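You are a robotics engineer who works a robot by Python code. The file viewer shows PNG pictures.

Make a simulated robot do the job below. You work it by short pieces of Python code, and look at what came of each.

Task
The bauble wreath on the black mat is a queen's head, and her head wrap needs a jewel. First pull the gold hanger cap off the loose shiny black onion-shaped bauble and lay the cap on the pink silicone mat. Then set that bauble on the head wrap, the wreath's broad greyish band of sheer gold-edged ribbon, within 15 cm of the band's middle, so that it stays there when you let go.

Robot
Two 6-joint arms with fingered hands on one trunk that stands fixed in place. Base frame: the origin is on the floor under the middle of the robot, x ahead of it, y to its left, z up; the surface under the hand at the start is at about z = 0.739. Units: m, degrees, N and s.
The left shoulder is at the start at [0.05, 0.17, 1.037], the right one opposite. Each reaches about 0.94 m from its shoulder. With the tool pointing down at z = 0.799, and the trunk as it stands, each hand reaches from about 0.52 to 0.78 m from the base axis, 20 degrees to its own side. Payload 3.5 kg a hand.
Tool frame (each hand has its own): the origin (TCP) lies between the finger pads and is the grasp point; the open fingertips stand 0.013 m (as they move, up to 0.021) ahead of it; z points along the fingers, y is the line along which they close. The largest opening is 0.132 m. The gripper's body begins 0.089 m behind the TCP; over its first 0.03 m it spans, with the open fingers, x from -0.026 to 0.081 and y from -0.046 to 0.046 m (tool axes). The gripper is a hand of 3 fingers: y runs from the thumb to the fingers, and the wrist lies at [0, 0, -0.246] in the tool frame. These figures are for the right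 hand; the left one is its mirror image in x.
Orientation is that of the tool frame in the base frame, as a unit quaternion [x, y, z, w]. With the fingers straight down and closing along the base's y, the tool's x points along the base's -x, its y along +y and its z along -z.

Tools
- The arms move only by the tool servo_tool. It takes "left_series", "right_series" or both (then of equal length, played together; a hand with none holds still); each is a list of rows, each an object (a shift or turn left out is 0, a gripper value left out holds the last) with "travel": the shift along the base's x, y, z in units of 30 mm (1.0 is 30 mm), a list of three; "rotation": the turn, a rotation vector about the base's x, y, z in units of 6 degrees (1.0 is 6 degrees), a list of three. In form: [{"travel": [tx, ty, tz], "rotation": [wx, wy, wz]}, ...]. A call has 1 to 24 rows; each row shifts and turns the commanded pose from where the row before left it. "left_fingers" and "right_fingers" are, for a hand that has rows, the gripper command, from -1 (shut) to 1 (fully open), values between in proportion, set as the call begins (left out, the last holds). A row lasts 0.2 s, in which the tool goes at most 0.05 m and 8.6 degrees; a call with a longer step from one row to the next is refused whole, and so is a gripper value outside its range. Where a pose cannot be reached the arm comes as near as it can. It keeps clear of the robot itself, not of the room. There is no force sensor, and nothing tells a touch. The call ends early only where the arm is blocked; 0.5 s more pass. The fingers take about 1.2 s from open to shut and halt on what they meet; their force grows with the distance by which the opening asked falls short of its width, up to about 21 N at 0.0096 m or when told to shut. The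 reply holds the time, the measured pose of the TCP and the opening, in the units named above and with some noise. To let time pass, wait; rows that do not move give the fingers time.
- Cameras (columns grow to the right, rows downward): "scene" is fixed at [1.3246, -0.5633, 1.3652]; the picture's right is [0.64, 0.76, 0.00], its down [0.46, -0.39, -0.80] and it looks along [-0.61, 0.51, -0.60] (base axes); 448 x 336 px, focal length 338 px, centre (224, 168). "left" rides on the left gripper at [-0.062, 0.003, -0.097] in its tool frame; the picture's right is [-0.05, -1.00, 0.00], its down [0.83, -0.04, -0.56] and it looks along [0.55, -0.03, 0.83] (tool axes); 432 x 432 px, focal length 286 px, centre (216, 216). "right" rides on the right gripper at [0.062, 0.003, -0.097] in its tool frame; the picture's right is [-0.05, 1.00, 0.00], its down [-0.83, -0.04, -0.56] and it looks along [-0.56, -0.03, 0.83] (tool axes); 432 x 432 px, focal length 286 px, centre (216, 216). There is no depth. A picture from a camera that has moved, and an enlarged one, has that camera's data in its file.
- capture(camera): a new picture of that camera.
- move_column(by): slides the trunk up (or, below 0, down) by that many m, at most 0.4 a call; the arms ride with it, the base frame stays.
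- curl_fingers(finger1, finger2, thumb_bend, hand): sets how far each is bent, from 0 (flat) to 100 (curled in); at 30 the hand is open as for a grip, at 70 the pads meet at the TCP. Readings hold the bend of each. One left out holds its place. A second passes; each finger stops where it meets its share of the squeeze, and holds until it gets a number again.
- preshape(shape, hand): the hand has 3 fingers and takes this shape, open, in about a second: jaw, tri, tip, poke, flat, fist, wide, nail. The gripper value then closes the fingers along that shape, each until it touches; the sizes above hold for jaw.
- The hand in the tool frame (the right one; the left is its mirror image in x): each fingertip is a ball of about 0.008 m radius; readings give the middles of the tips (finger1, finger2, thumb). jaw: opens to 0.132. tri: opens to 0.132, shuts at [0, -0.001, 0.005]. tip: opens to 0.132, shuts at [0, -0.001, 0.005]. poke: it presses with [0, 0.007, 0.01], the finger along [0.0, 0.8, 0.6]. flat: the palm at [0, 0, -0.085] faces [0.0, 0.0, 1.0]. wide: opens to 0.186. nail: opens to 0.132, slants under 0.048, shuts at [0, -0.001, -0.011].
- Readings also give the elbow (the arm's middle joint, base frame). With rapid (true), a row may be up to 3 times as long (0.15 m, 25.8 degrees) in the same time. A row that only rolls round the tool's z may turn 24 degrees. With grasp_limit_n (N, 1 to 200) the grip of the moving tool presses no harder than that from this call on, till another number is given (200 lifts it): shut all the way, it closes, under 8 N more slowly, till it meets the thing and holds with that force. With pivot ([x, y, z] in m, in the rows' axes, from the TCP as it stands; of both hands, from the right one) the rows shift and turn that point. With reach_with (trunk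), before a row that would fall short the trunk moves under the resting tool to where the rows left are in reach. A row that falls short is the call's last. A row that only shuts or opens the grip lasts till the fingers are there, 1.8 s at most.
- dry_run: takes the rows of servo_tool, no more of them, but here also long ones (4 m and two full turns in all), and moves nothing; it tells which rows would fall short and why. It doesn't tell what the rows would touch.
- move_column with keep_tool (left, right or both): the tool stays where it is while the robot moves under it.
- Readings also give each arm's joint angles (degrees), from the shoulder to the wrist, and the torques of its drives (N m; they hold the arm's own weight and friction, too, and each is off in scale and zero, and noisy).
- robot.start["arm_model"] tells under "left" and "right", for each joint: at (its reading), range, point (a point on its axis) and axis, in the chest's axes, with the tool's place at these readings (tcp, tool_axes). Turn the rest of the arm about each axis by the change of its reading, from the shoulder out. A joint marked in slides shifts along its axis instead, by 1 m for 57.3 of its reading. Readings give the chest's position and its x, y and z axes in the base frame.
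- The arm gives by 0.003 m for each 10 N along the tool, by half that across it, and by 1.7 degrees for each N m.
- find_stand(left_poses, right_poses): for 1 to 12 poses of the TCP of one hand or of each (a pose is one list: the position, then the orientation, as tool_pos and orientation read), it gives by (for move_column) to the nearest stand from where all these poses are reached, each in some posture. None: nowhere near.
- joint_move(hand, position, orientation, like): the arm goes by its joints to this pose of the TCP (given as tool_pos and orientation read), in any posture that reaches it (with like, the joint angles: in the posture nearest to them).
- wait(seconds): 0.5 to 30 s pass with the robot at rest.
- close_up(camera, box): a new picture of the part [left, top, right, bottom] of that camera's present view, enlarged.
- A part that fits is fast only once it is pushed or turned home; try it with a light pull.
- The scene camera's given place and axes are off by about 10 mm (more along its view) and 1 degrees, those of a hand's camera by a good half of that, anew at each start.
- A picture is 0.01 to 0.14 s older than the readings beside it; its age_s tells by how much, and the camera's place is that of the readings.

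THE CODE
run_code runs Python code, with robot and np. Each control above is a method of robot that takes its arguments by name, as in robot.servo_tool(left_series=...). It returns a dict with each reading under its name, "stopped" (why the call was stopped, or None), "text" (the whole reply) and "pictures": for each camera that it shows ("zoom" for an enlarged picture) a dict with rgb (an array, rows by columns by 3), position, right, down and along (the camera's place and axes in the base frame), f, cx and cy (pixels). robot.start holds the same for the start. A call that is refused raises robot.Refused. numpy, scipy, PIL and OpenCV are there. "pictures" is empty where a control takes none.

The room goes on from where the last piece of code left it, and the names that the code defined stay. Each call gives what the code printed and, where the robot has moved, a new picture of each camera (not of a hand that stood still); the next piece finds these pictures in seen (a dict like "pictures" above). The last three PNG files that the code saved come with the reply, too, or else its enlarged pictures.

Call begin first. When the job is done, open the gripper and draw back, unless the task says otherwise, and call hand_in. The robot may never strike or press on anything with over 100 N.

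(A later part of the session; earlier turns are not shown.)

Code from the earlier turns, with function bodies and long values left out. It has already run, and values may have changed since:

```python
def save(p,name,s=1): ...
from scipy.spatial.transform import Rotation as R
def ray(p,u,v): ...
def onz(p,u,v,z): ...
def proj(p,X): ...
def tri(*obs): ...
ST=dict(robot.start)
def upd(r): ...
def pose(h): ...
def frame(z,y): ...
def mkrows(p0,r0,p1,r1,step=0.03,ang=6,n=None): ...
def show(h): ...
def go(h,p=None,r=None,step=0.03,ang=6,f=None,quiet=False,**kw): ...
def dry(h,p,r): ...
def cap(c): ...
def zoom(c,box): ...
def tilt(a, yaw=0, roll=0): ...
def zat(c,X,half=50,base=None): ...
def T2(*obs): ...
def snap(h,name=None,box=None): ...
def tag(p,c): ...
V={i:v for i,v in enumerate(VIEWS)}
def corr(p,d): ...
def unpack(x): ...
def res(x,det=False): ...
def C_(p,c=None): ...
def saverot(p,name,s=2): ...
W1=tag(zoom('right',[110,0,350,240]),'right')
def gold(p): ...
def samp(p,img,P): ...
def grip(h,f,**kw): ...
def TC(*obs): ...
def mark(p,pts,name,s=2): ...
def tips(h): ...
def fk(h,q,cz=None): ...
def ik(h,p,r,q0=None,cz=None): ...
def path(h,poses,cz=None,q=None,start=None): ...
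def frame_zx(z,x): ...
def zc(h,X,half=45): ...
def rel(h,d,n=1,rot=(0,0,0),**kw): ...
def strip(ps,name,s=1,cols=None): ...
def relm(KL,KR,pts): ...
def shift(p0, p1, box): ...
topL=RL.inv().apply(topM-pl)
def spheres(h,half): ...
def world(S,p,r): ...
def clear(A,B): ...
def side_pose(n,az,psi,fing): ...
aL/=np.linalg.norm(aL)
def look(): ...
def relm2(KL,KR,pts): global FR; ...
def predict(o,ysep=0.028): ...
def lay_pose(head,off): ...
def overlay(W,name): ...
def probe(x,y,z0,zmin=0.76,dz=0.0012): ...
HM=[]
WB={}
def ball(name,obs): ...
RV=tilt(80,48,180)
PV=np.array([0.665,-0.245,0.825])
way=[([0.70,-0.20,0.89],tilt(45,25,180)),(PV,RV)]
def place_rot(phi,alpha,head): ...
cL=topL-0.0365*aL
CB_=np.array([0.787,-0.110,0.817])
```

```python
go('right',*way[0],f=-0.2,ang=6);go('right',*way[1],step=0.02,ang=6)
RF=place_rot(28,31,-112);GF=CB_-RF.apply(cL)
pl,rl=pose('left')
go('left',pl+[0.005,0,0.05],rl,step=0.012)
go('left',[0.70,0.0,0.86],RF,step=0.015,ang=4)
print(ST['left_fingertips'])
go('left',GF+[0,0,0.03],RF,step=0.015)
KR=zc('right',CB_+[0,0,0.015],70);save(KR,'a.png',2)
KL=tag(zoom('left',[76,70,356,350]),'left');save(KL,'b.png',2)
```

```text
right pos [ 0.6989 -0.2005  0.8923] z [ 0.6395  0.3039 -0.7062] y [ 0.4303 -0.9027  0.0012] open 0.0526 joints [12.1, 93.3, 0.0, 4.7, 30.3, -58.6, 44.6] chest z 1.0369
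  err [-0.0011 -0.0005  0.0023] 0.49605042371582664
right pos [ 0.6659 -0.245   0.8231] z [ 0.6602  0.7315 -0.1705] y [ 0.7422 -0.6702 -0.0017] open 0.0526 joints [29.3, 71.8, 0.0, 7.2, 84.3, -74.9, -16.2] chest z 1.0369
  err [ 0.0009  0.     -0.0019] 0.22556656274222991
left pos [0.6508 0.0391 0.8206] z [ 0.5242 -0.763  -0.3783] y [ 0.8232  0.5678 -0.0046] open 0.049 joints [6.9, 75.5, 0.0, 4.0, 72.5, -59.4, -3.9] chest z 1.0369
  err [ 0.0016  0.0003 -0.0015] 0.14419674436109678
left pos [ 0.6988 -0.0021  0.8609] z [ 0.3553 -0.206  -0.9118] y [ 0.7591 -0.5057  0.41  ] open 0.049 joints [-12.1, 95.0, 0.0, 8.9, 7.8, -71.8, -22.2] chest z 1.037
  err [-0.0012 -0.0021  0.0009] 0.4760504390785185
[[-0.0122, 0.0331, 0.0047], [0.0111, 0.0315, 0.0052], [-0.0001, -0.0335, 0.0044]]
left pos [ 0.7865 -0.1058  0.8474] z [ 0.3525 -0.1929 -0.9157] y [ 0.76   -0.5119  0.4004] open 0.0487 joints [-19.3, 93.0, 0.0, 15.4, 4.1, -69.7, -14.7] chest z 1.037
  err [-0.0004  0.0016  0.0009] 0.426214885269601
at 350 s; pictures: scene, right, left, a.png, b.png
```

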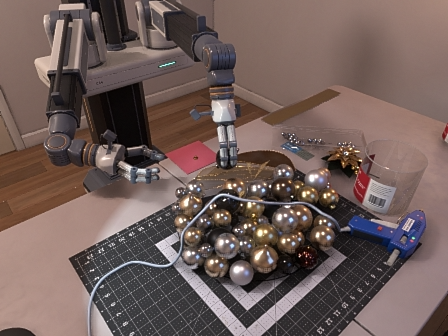

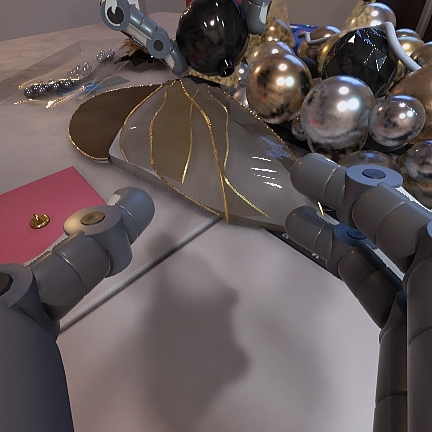

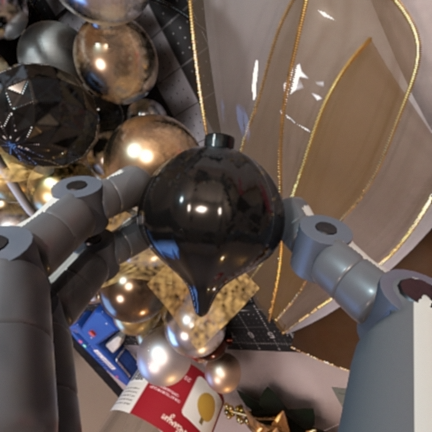

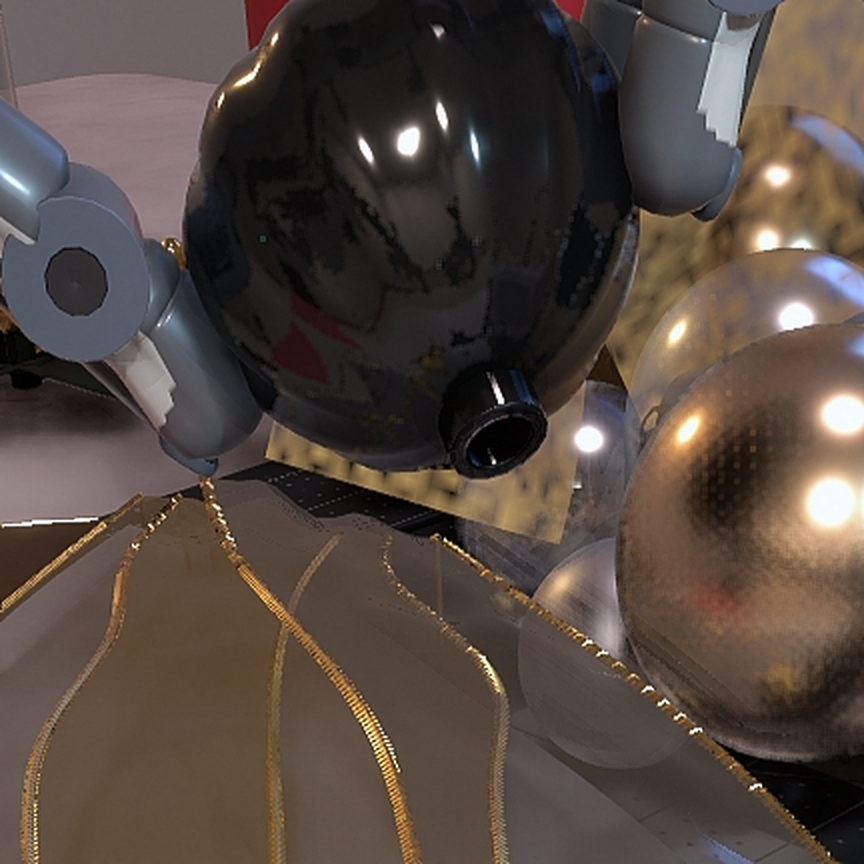

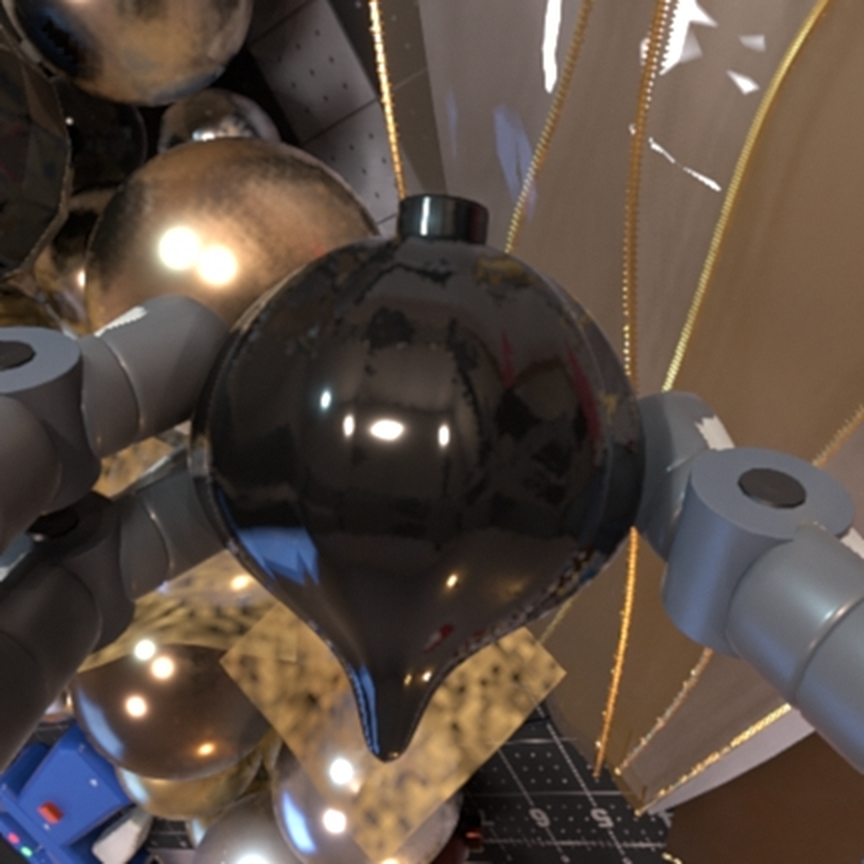

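```python
print('leaf c1',TC((V[10],497,425),(V[5],374,410),(KL,565,672),(V[4],471,418),(V[7],524,512),(V[11],433,351)))
print('leaf c2',TC((V[10],402,446),(V[5],460,340),(KL,220,660)))
print('leaf c3',TC((V[10],510,535),(V[5],329,290),(V[11],544,372)))
nk,e=TC((KR,500,441),(KL,444,207));print('neck',nk,e)
pl,rl=pose('left');print(RF.inv().apply(nk-pl),topL-0.0023*aL)
o_,d_=ray(C_(KL),388/2,758/2);w=nk-o_;b_=w@d_;tt=b_+np.sqrt(b_**2-(w@w-0.0763**2));tpp=o_+tt*d_
ax_=nk-tpp;ax_/=np.linalg.norm(ax_);print('tip',tpp,'axis',ax_,np.degrees(np.arcsin(ax_[2])),'centre',tpp+0.0415*ax_)
```

```text
leaf c1 (array([ 0.8218, -0.0234,  0.7923]), [0.0007255828273768616, 0.0007566686872533374, 0.0014897927865133503, 0.0012380327580841617, 0.0003883954312051135, 0.0007504359404392818])
leaf c2 (array([ 0.8236, -0.0734,  0.8352]), [0.018664478314412106, 0.012117392452407696, 0.025381786846336695])
leaf c3 (array([ 0.8605, -0.0182,  0.8362]), [0.0022554415272784847, 0.002719565709833903, 0.0004809108726414053])
neck [ 0.7749 -0.1342  0.8279] [0.0011983686013178527, 0.0011983686013176417]
[-0.0307 -0.0024  0.0193] [-0.0314 -0.0001  0.0177]
tip [ 0.8007 -0.0728  0.8652] axis [-0.3382 -0.8043 -0.4886] -29.249475789215744 centre [ 0.7866 -0.1062  0.8449]
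at 350 s; pictures: none, as the robot has not moved
```

```python
rel('left',[0,-0.003,-0.012],n=2);rel('left',[0,0,-0.008],n=2)
log=[]
for i in range(16):
    rel('left',[0,0,-0.001]);p,_=pose('left');tq=ST['left_joint torques'][1];log.append((round(p[2],4),tq))
    if len(log)>=2 and tq<np.median([l[1] for l in log[-6:-1]])-0.8: break
print([(float(a_),b_) for a_,b_ in log]);show('left')
KR=zc('right',CB_+[0,0,-0.005],60);save(KR,'a.png',2)
KL=tag(zoom('left',[76,70,356,350]),'left');save(KL,'b.png',2)
KS=zc('scene',CB_,38);save(KS,'c.png',2)
```

```text
[(0.8264, 16.53), (0.8239, 16.67), (0.8248, 16.75), (0.8224, 16.63), (0.8218, 16.61), (0.8215, 15.88), (0.8216, 15.68)]
left pos [ 0.7872 -0.1089  0.8216] z [ 0.3533 -0.1946 -0.915 ] y [ 0.7595 -0.5113  0.402 ] open 0.0487 joints [-19.5, 90.9, 0.0, 15.4, 4.2, -67.4, -14.7] chest z 1.037
at 355 s; pictures: scene, left, a.png, b.png, c.png
```

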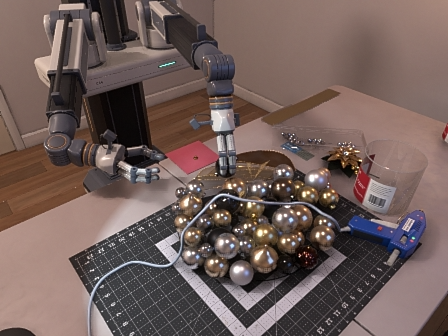

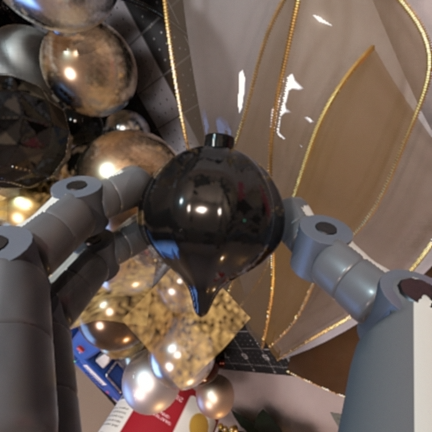

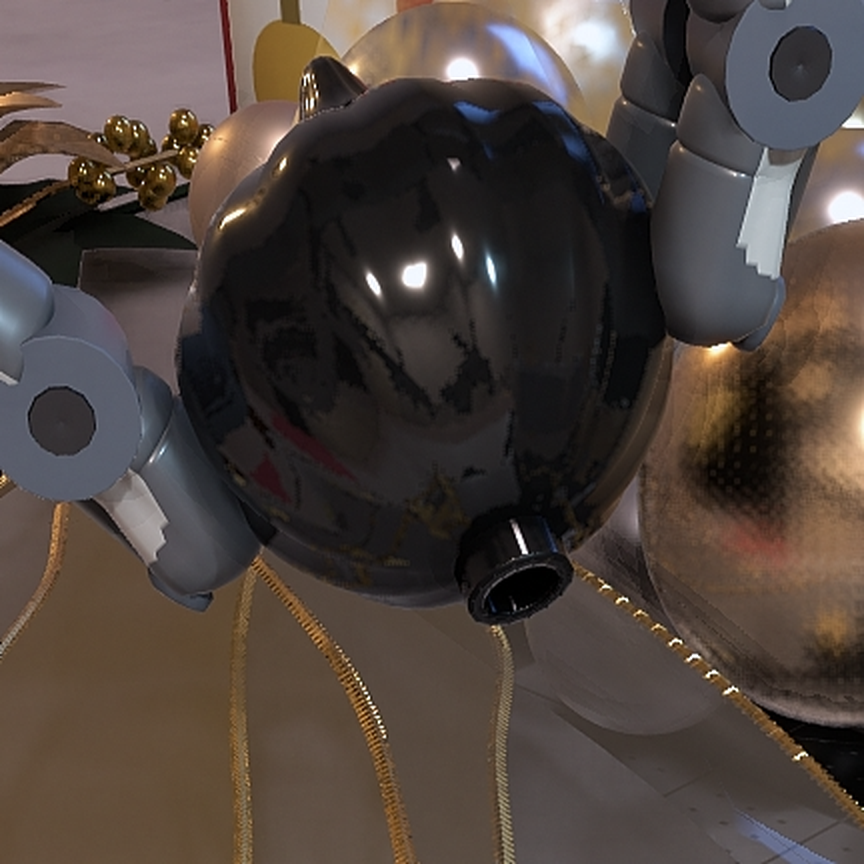

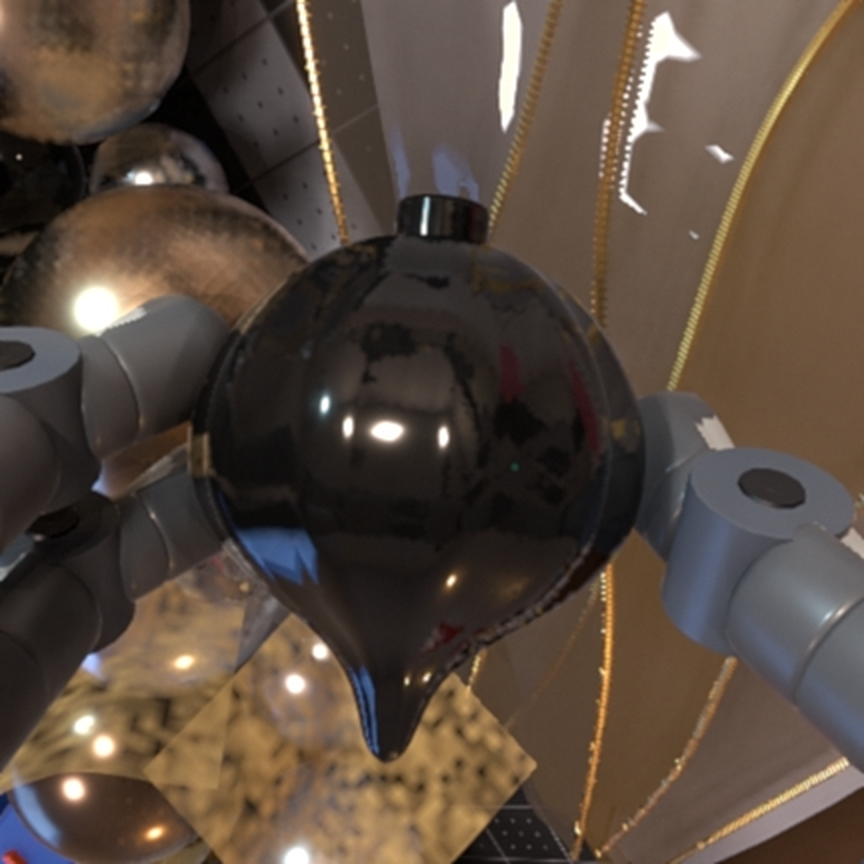

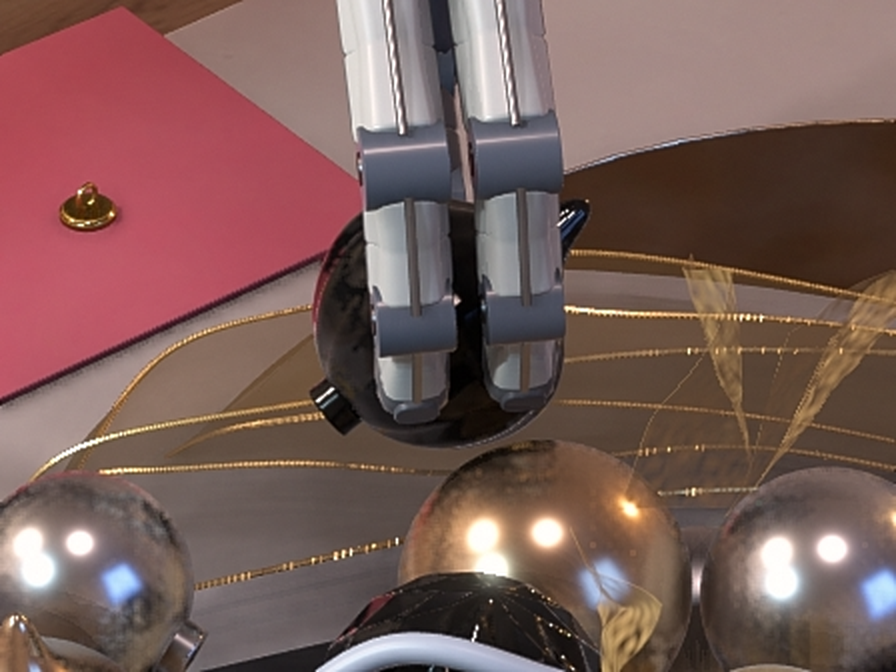

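```python
RBX=[150,15,290,155]
ps=[zoom('right',RBX)]
grip('left',-1,grasp_limit_n=4);ps.append(zoom('right',RBX))
grip('left',-0.16);upd(robot.wait(seconds=0.7));ps.append(zoom('right',RBX))
grip('left',-0.09);upd(robot.wait(seconds=1.5));ps.append(zoom('right',RBX))
print(ST['left_joint torques'])
strip(ps,'a.png',1.3,2)
KL=tag(zoom('left',[76,70,356,350]),'left');save(KL,'b.png',2)
KS=zc('scene',CB_,38);save(KS,'c.png',2)
```

```text
left -1 open 0.05 bend [55.0, 55.0, 55.0] tips [[-0.0121, 0.0345, 0.0053], [0.0126, 0.0332, 0.0054], [0.0001, -0.034, 0.0043]]
left -0.16 open 0.0543 bend [53.0, 54.0, 54.0] tips [[-0.0127, 0.0351, 0.0054], [0.0119, 0.0352, 0.0047], [0.0011, -0.0357, 0.0045]]
left -0.09 open 0.0597 bend [52.0, 52.0, 52.0] tips [[-0.0123, 0.038, 0.0051], [0.0124, 0.0375, 0.0049], [-0.0003, -0.0392, 0.0036]]
[0.33, 16.5, -0.08, 0.76, 0.14, 0.35, -0.16]
at 359 s; pictures: scene, left, a.png, b.png, c.png
```

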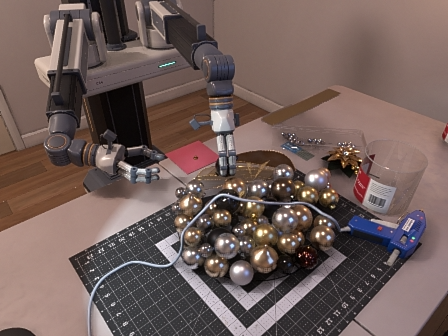

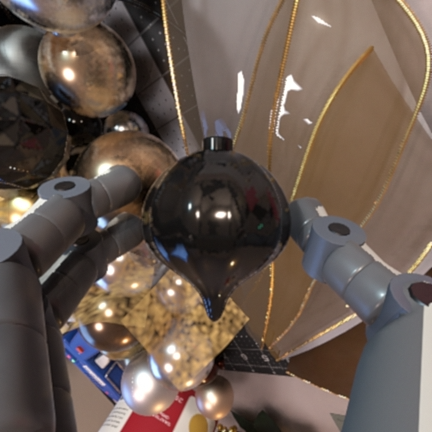

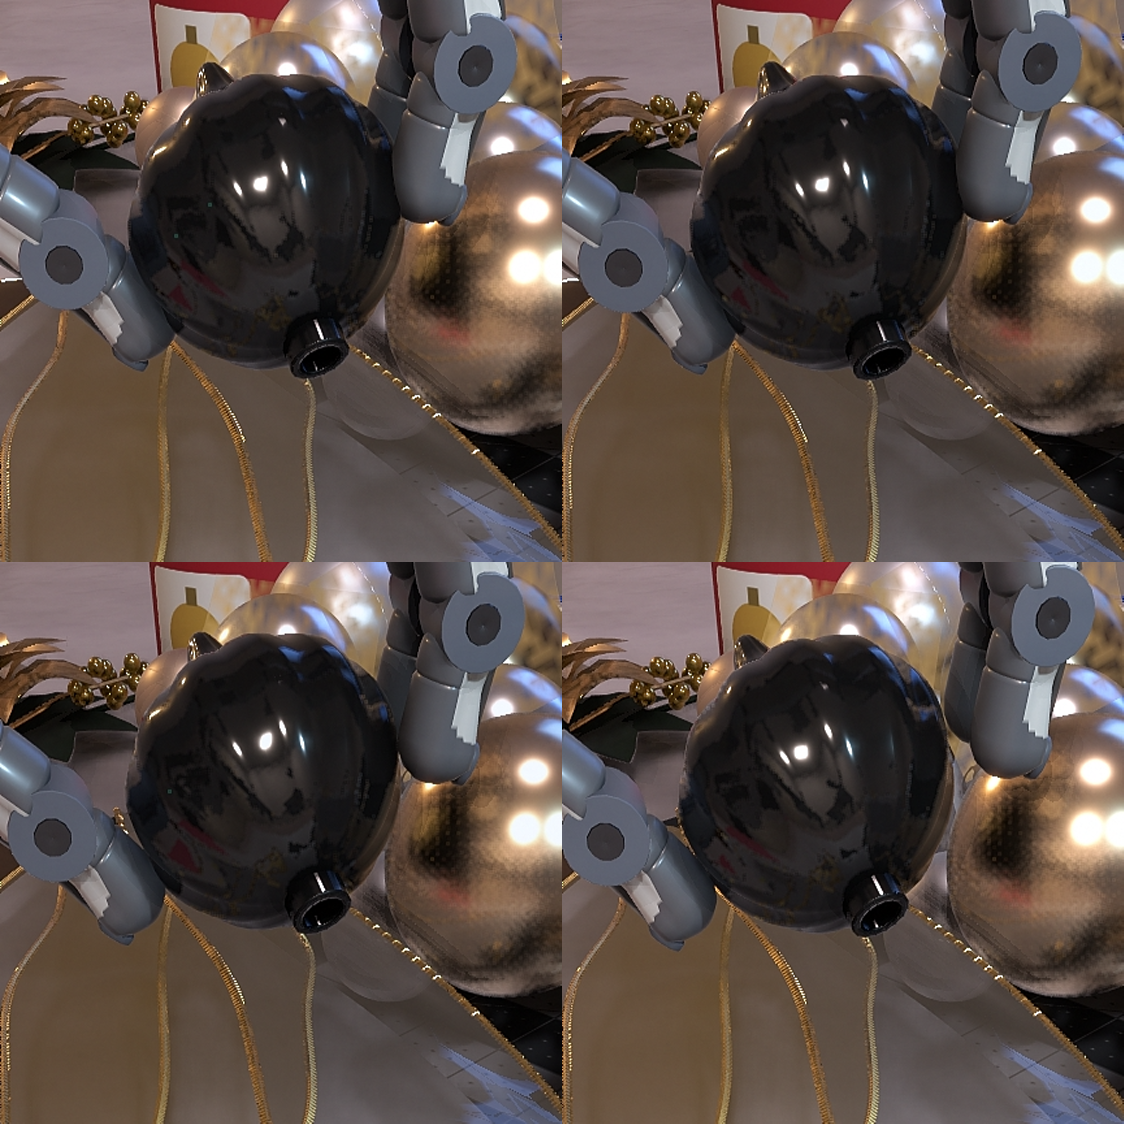

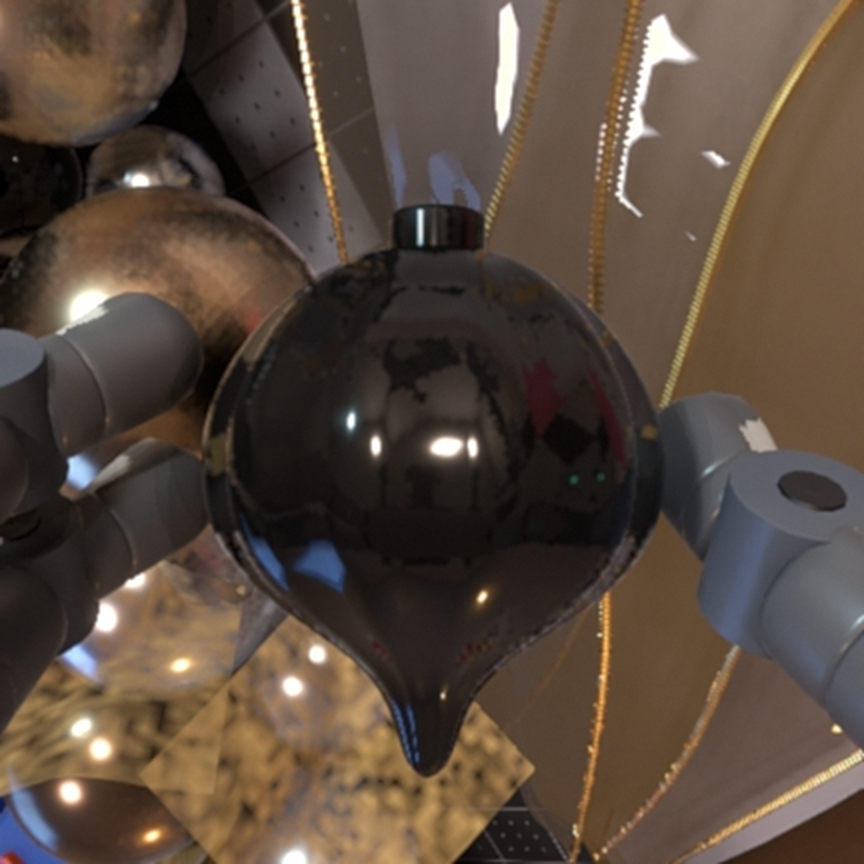

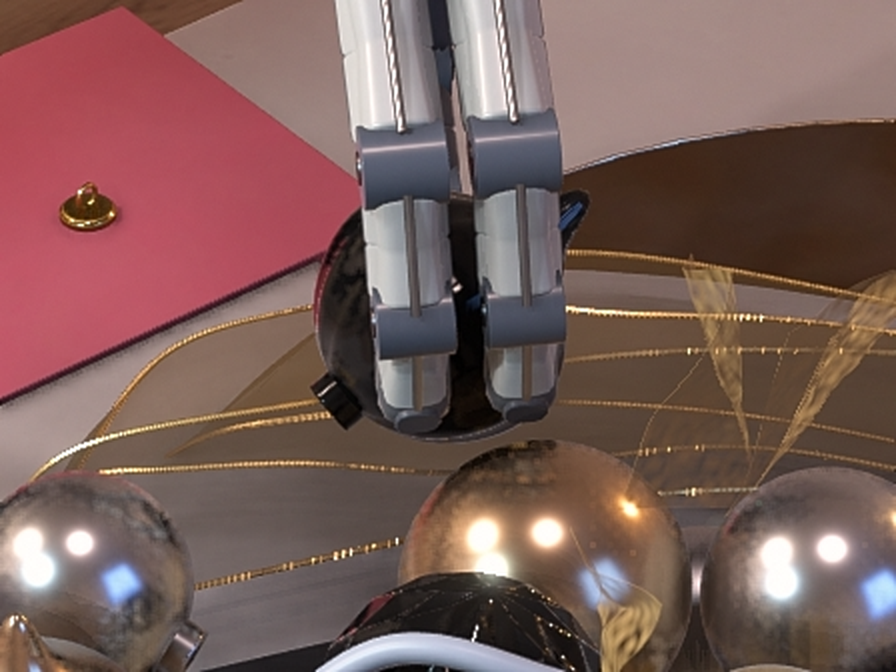

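```python
LX=[76,70,356,350]
ps=[zoom('right',RBX),zoom('left',LX)]
grip('left',-0.025);upd(robot.wait(seconds=2));ps+=[zoom('right',RBX),zoom('left',LX)]
print(shift(ps[0],ps[2],(215,240,275,300)),ST['left_joint torques'])
strip(ps,'a.png',1.3,2)
```

```text
left -0.025 open 0.0627 bend [51.0, 51.0, 51.0] tips [[-0.0125, 0.0388, 0.0053], [0.0126, 0.0389, 0.005], [0.0002, -0.0411, 0.0035]]
(-8, 23, 0.56) [0.24, 16.76, -0.36, 0.71, 0.12, 0.33, -0.17]
at 362 s; pictures: scene, left, a.png
```

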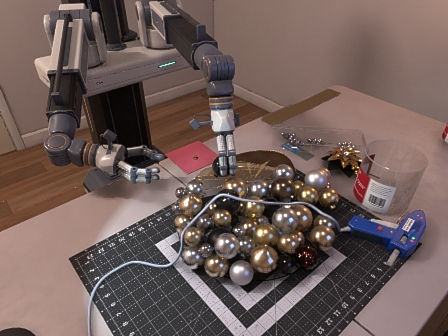

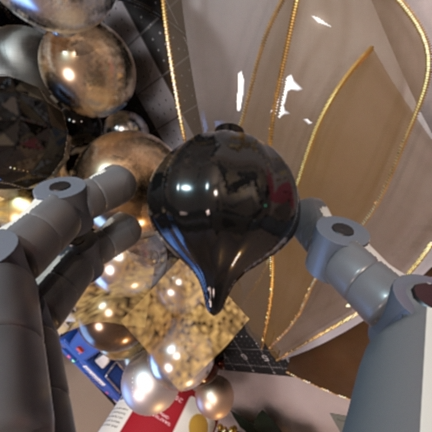

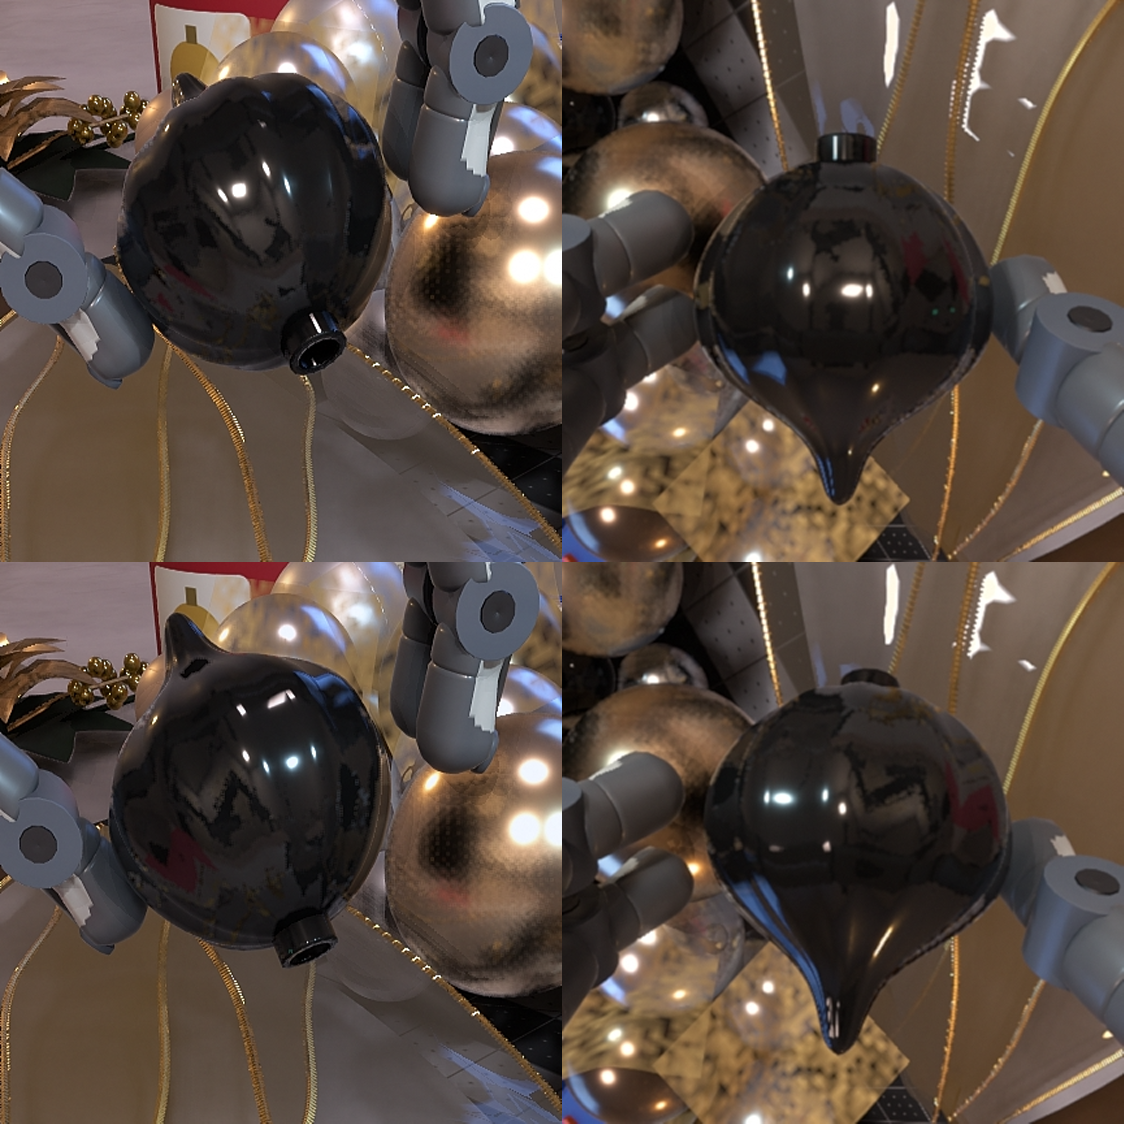

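```python
upd(robot.wait(seconds=2))
ps=[zoom('right',RBX),zoom('left',LX)]
rel('left',[-0.0022,0.0013,0.0007],n=2);upd(robot.wait(seconds=2));ps+=[zoom('right',RBX),zoom('left',LX)]
print(shift(ps[0],ps[2],(200,260,270,320)),shift(ps[0],ps[2],(115,35,185,90)),ST['left_joint torques']);show('left')
strip(ps,'a.png',1.3,2)
```

```text
(0, 0, 0.9) (-7, 7, 0.77) [0.29, 16.64, -0.18, 0.81, 0.09, 0.32, -0.15]
left pos [ 0.7847 -0.1075  0.8222] z [ 0.3533 -0.1946 -0.915 ] y [ 0.7595 -0.5113  0.402 ] open 0.0635 joints [-19.5, 90.9, 0.0, 15.2, 4.2, -67.5, -14.7] chest z 1.037
at 367 s; pictures: scene, a.png
```

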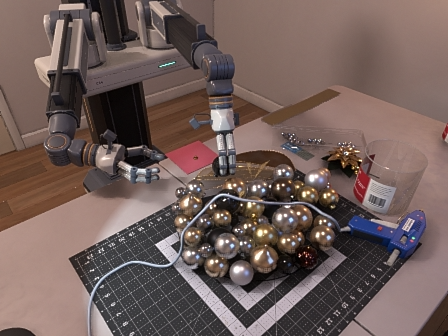

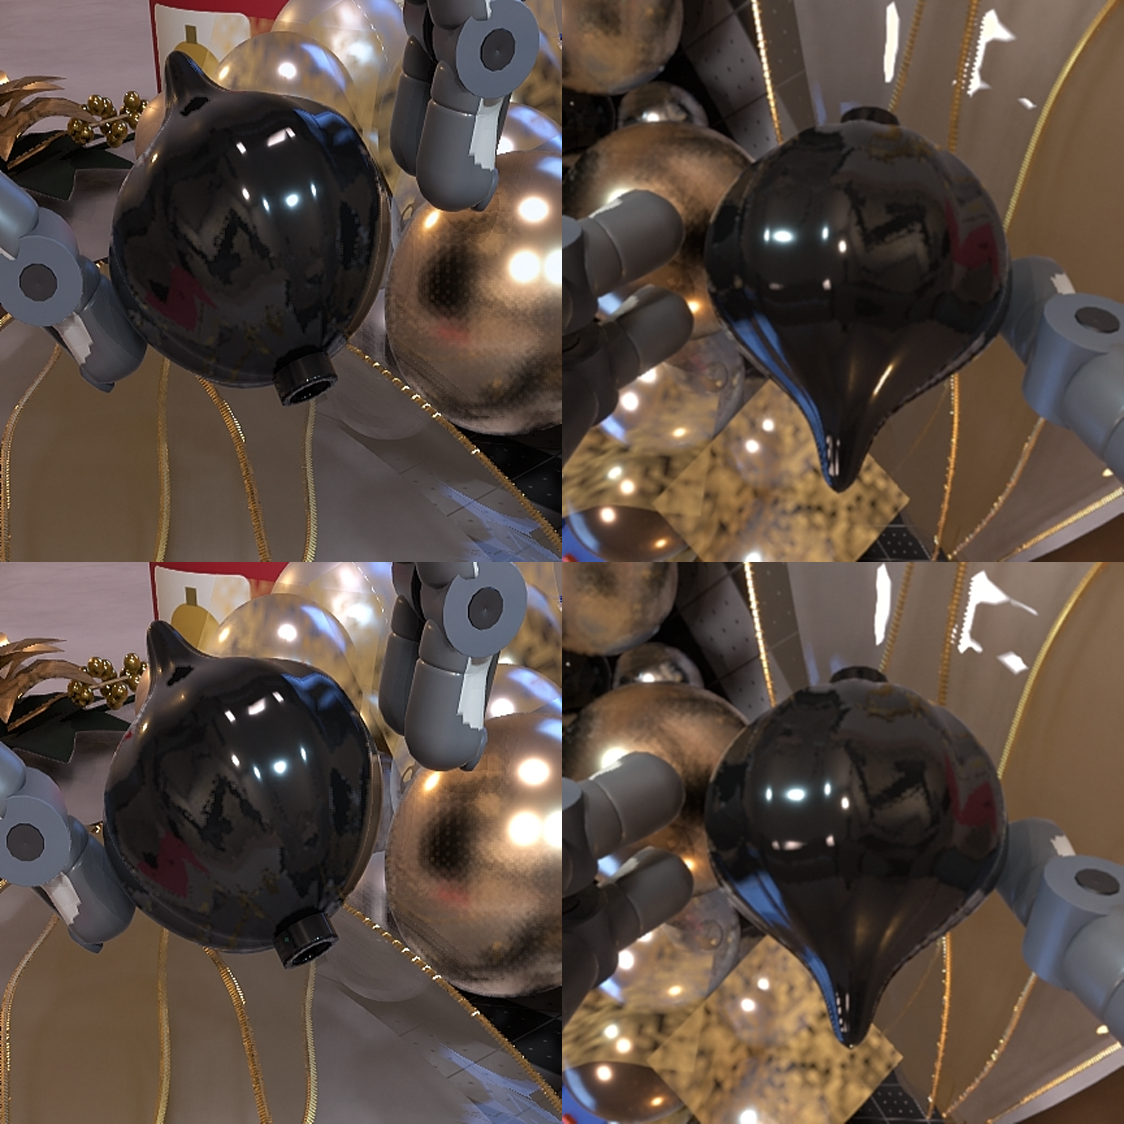

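```python
KR=tag(ps[2],'right');KL=tag(ps[3],'left')
def T1(*obs): return tri(*[(C_(p),u,v) for p,u,v in obs])
print('tip',T1((KR,160/1.3,62/1.3),(KL,289/1.3,481/1.3)))
print('cen',T1((KR,243/1.3,245/1.3),(KL,294/1.3,262/1.3)))
print('neck',T1((KR,308/1.3,385/1.3),(KL,297/1.3,125/1.3)))
print([np.round(t,4) for t in tips('left')])
rel('left',[0.0,-0.002,0.003],n=2)
ps=[]
for i in range(2):
    rel('left',[0.0037,-0.0022,0.001],n=3);upd(robot.wait(seconds=0.5));ps+=[zoom('right',RBX),zoom('left',LX)];print(ST['left_joint torques'],ST['left_tool_pos'])
strip(ps,'a.png',1.3,2)
```

```text
tip (array([ 0.7804, -0.0844,  0.8491]), [0.0010406018482210788, 0.001040601848221045])
cen (array([ 0.7757, -0.1137,  0.8206]), [0.000652859911877067, 0.0006528599118771284])
neck (array([ 0.7734, -0.1351,  0.7979]), [0.000513954745024612, 0.0005139547450248127])
[array([ 0.8109, -0.1389,  0.8331]), array([ 0.8231, -0.1189,  0.8337]), array([ 0.7548, -0.087 ,  0.8025])]
[0.26, 16.72, -0.26, 0.64, 0.08, 0.35, -0.19] [0.7875, -0.1112, 0.824]
[0.29, 16.96, -0.1, 0.48, 0.13, 0.32, -0.16] [0.7916, -0.1135, 0.8267]
at 370 s; pictures: scene, left, a.png
```

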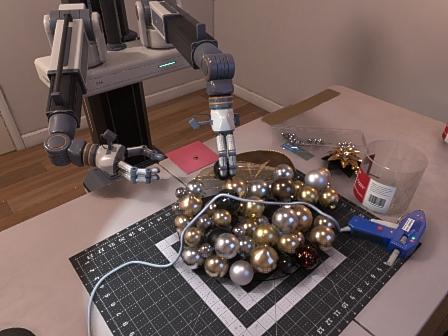

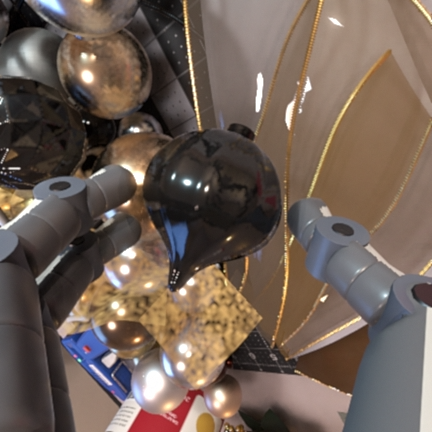

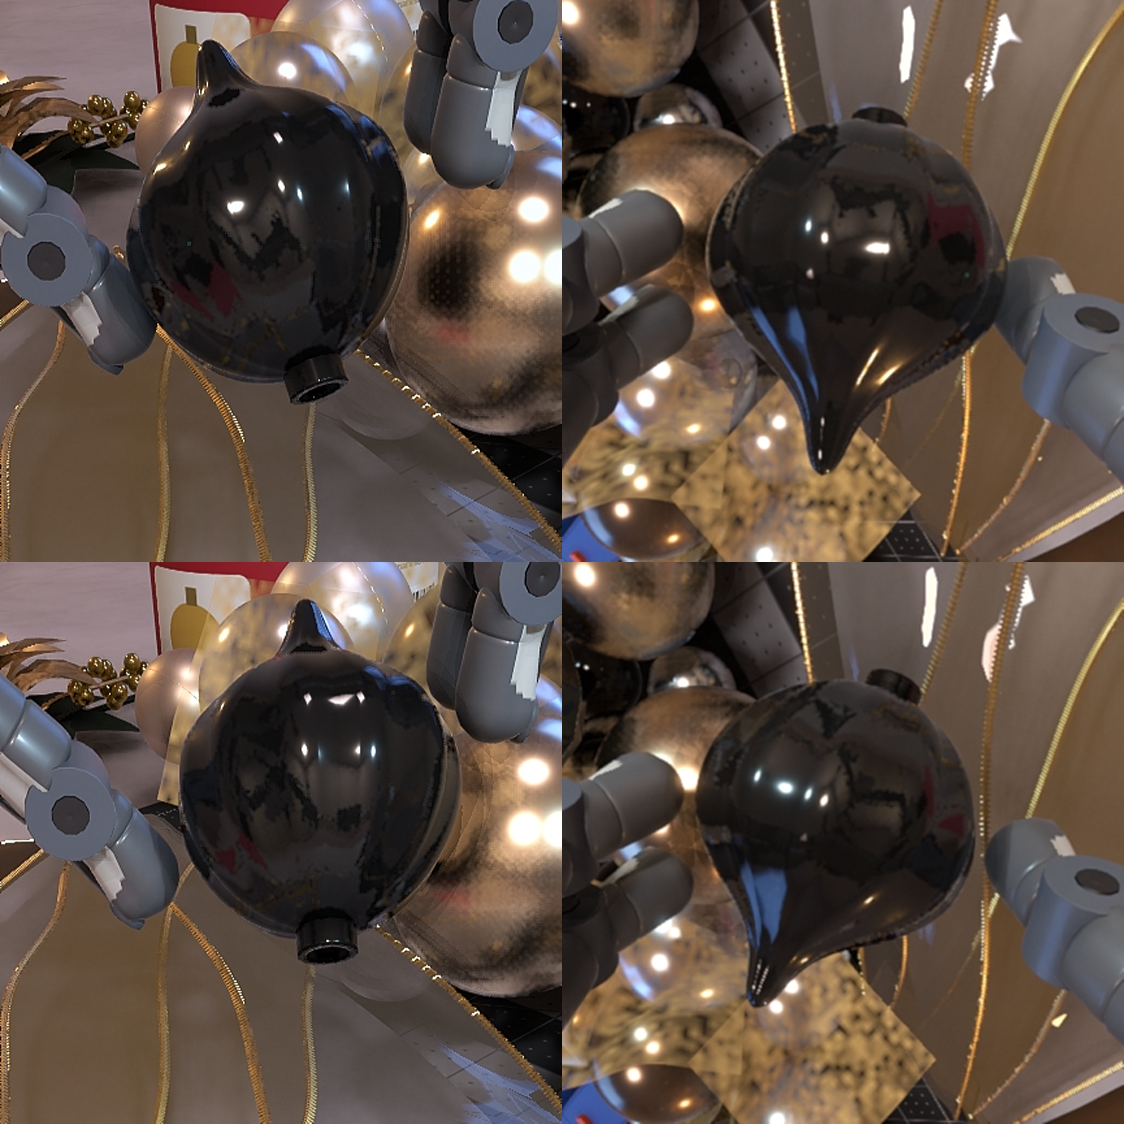

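```python
p0=zoom('right',RBX)
upd(robot.wait(seconds=3))
KR=tag(zoom('right',RBX),'right');KL=tag(zoom('left',LX),'left')
print('moved',shift(p0,KR,(205,20,270,90)))
print('tip',T1((KR,305/1.3,40/1.3),(KL,197/1.3,442/1.3)))
c_,e=T1((KR,320/1.3,230/1.3),(KL,275/1.3,252/1.3));print('cen',c_,e)
print('neck',T1((KR,328/1.3,388/1.3),(KL,335/1.3,118/1.3)))
print('to bronze',np.linalg.norm(c_-WB['bronze'][0]),'to tips',[round(np.linalg.norm(t-c_),4) for t in tips('left')])
save(KR,'a.png',2);save(KL,'b.png',2);KS=zc('scene',CB_,38);save(KS,'c.png',2)
```

```text
moved (0, 0, 1.0)
tip (array([ 0.8082, -0.0988,  0.8499]), [0.0011070648164934293, 0.0011070648164934805])
cen [ 0.7884 -0.1228  0.8219] [0.0012395221396567613, 0.001239522139656687]
neck (array([ 0.7742, -0.1395,  0.7979]), [0.0010855498510207995, 0.0010855498510208633])
to bronze 0.06483001746616583 to tips [np.float64(0.0399), np.float64(0.0447), np.float64(0.0427)]
at 373 s; pictures: scene, a.png, b.png, c.png
```

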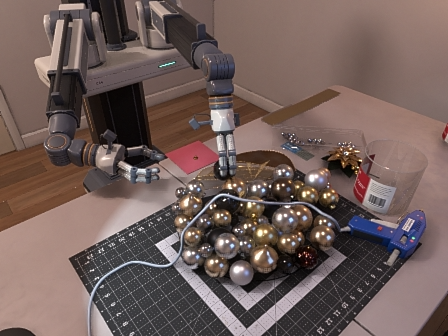

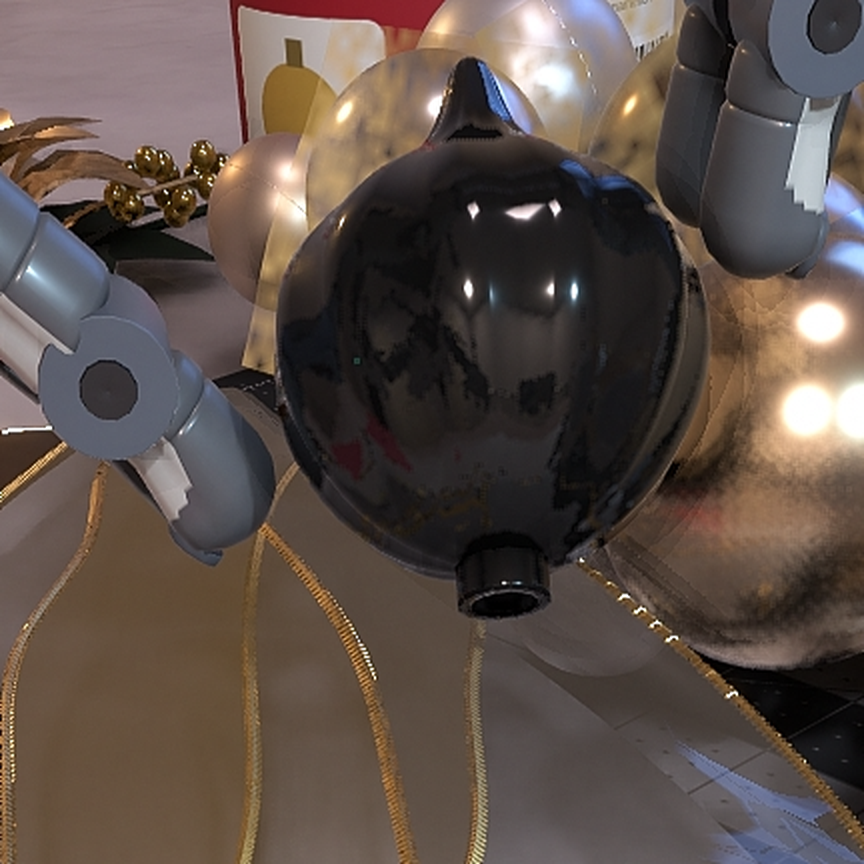

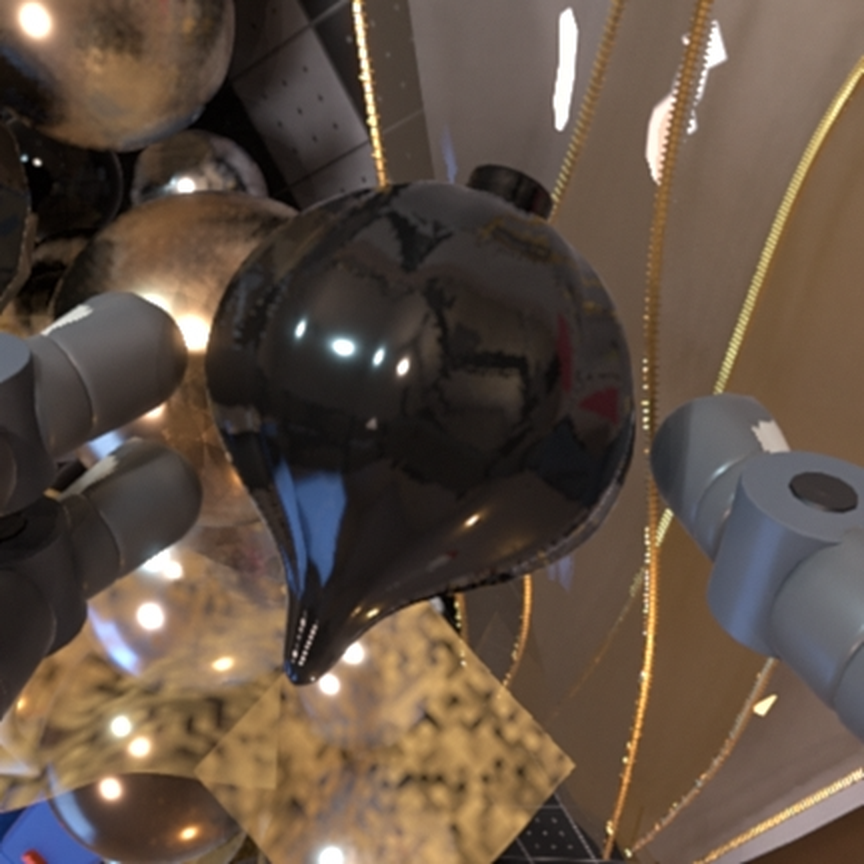

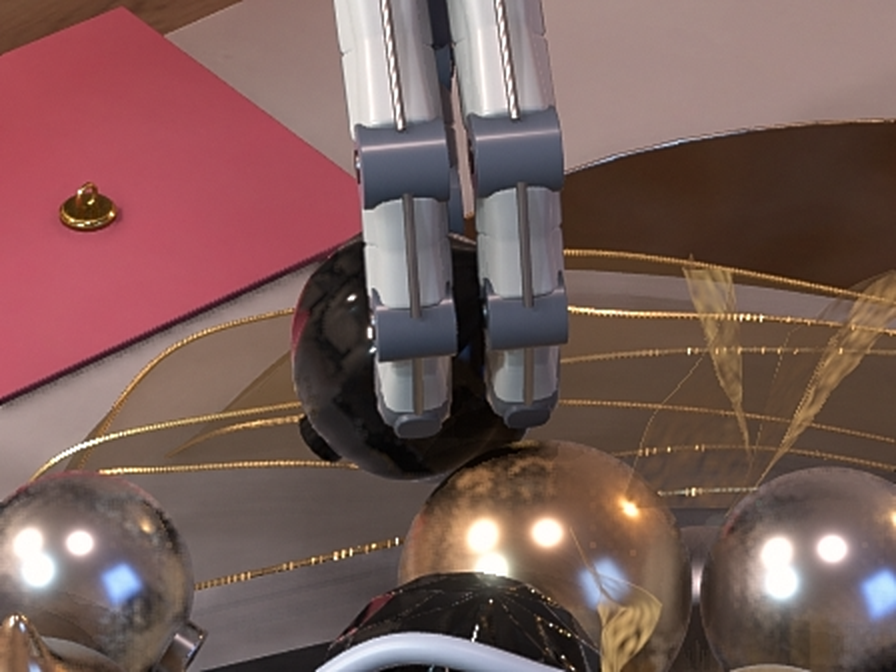

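```python
p0=KR
grip('left',0.18,grasp_limit_n=10)
zF=RF.as_matrix()[:,2]
print(shift(p0,zoom('right',RBX),(205,20,270,90)))
rel('left',-zF*0.02,n=4);print(shift(p0,zoom('right',RBX),(205,20,270,90)))
rel('left',-zF*0.05,n=4);print(shift(p0,zoom('right',RBX),(205,20,270,90)))
upd(robot.wait(seconds=5));KR=tag(zoom('right',RBX),'right');print(shift(p0,KR,(205,20,270,90)))
save(KR,'a.png',2);save(cap('left'),'b.png',2);KS=zc('scene',CB_,50);save(KS,'c.png',2)
```

```text
left 0.18 open 0.0767 bend [47.0, 47.0, 47.0] tips [[-0.0115, 0.0455, 0.0047], [0.0127, 0.0475, 0.0044], [-0.0004, -0.0474, 0.0039]]
(0, 0, 1.0)
(0, 0, 0.99)
(0, 0, 0.99)
(0, 0, 0.99)
at 381 s; pictures: scene, left, a.png, b.png, c.png
```

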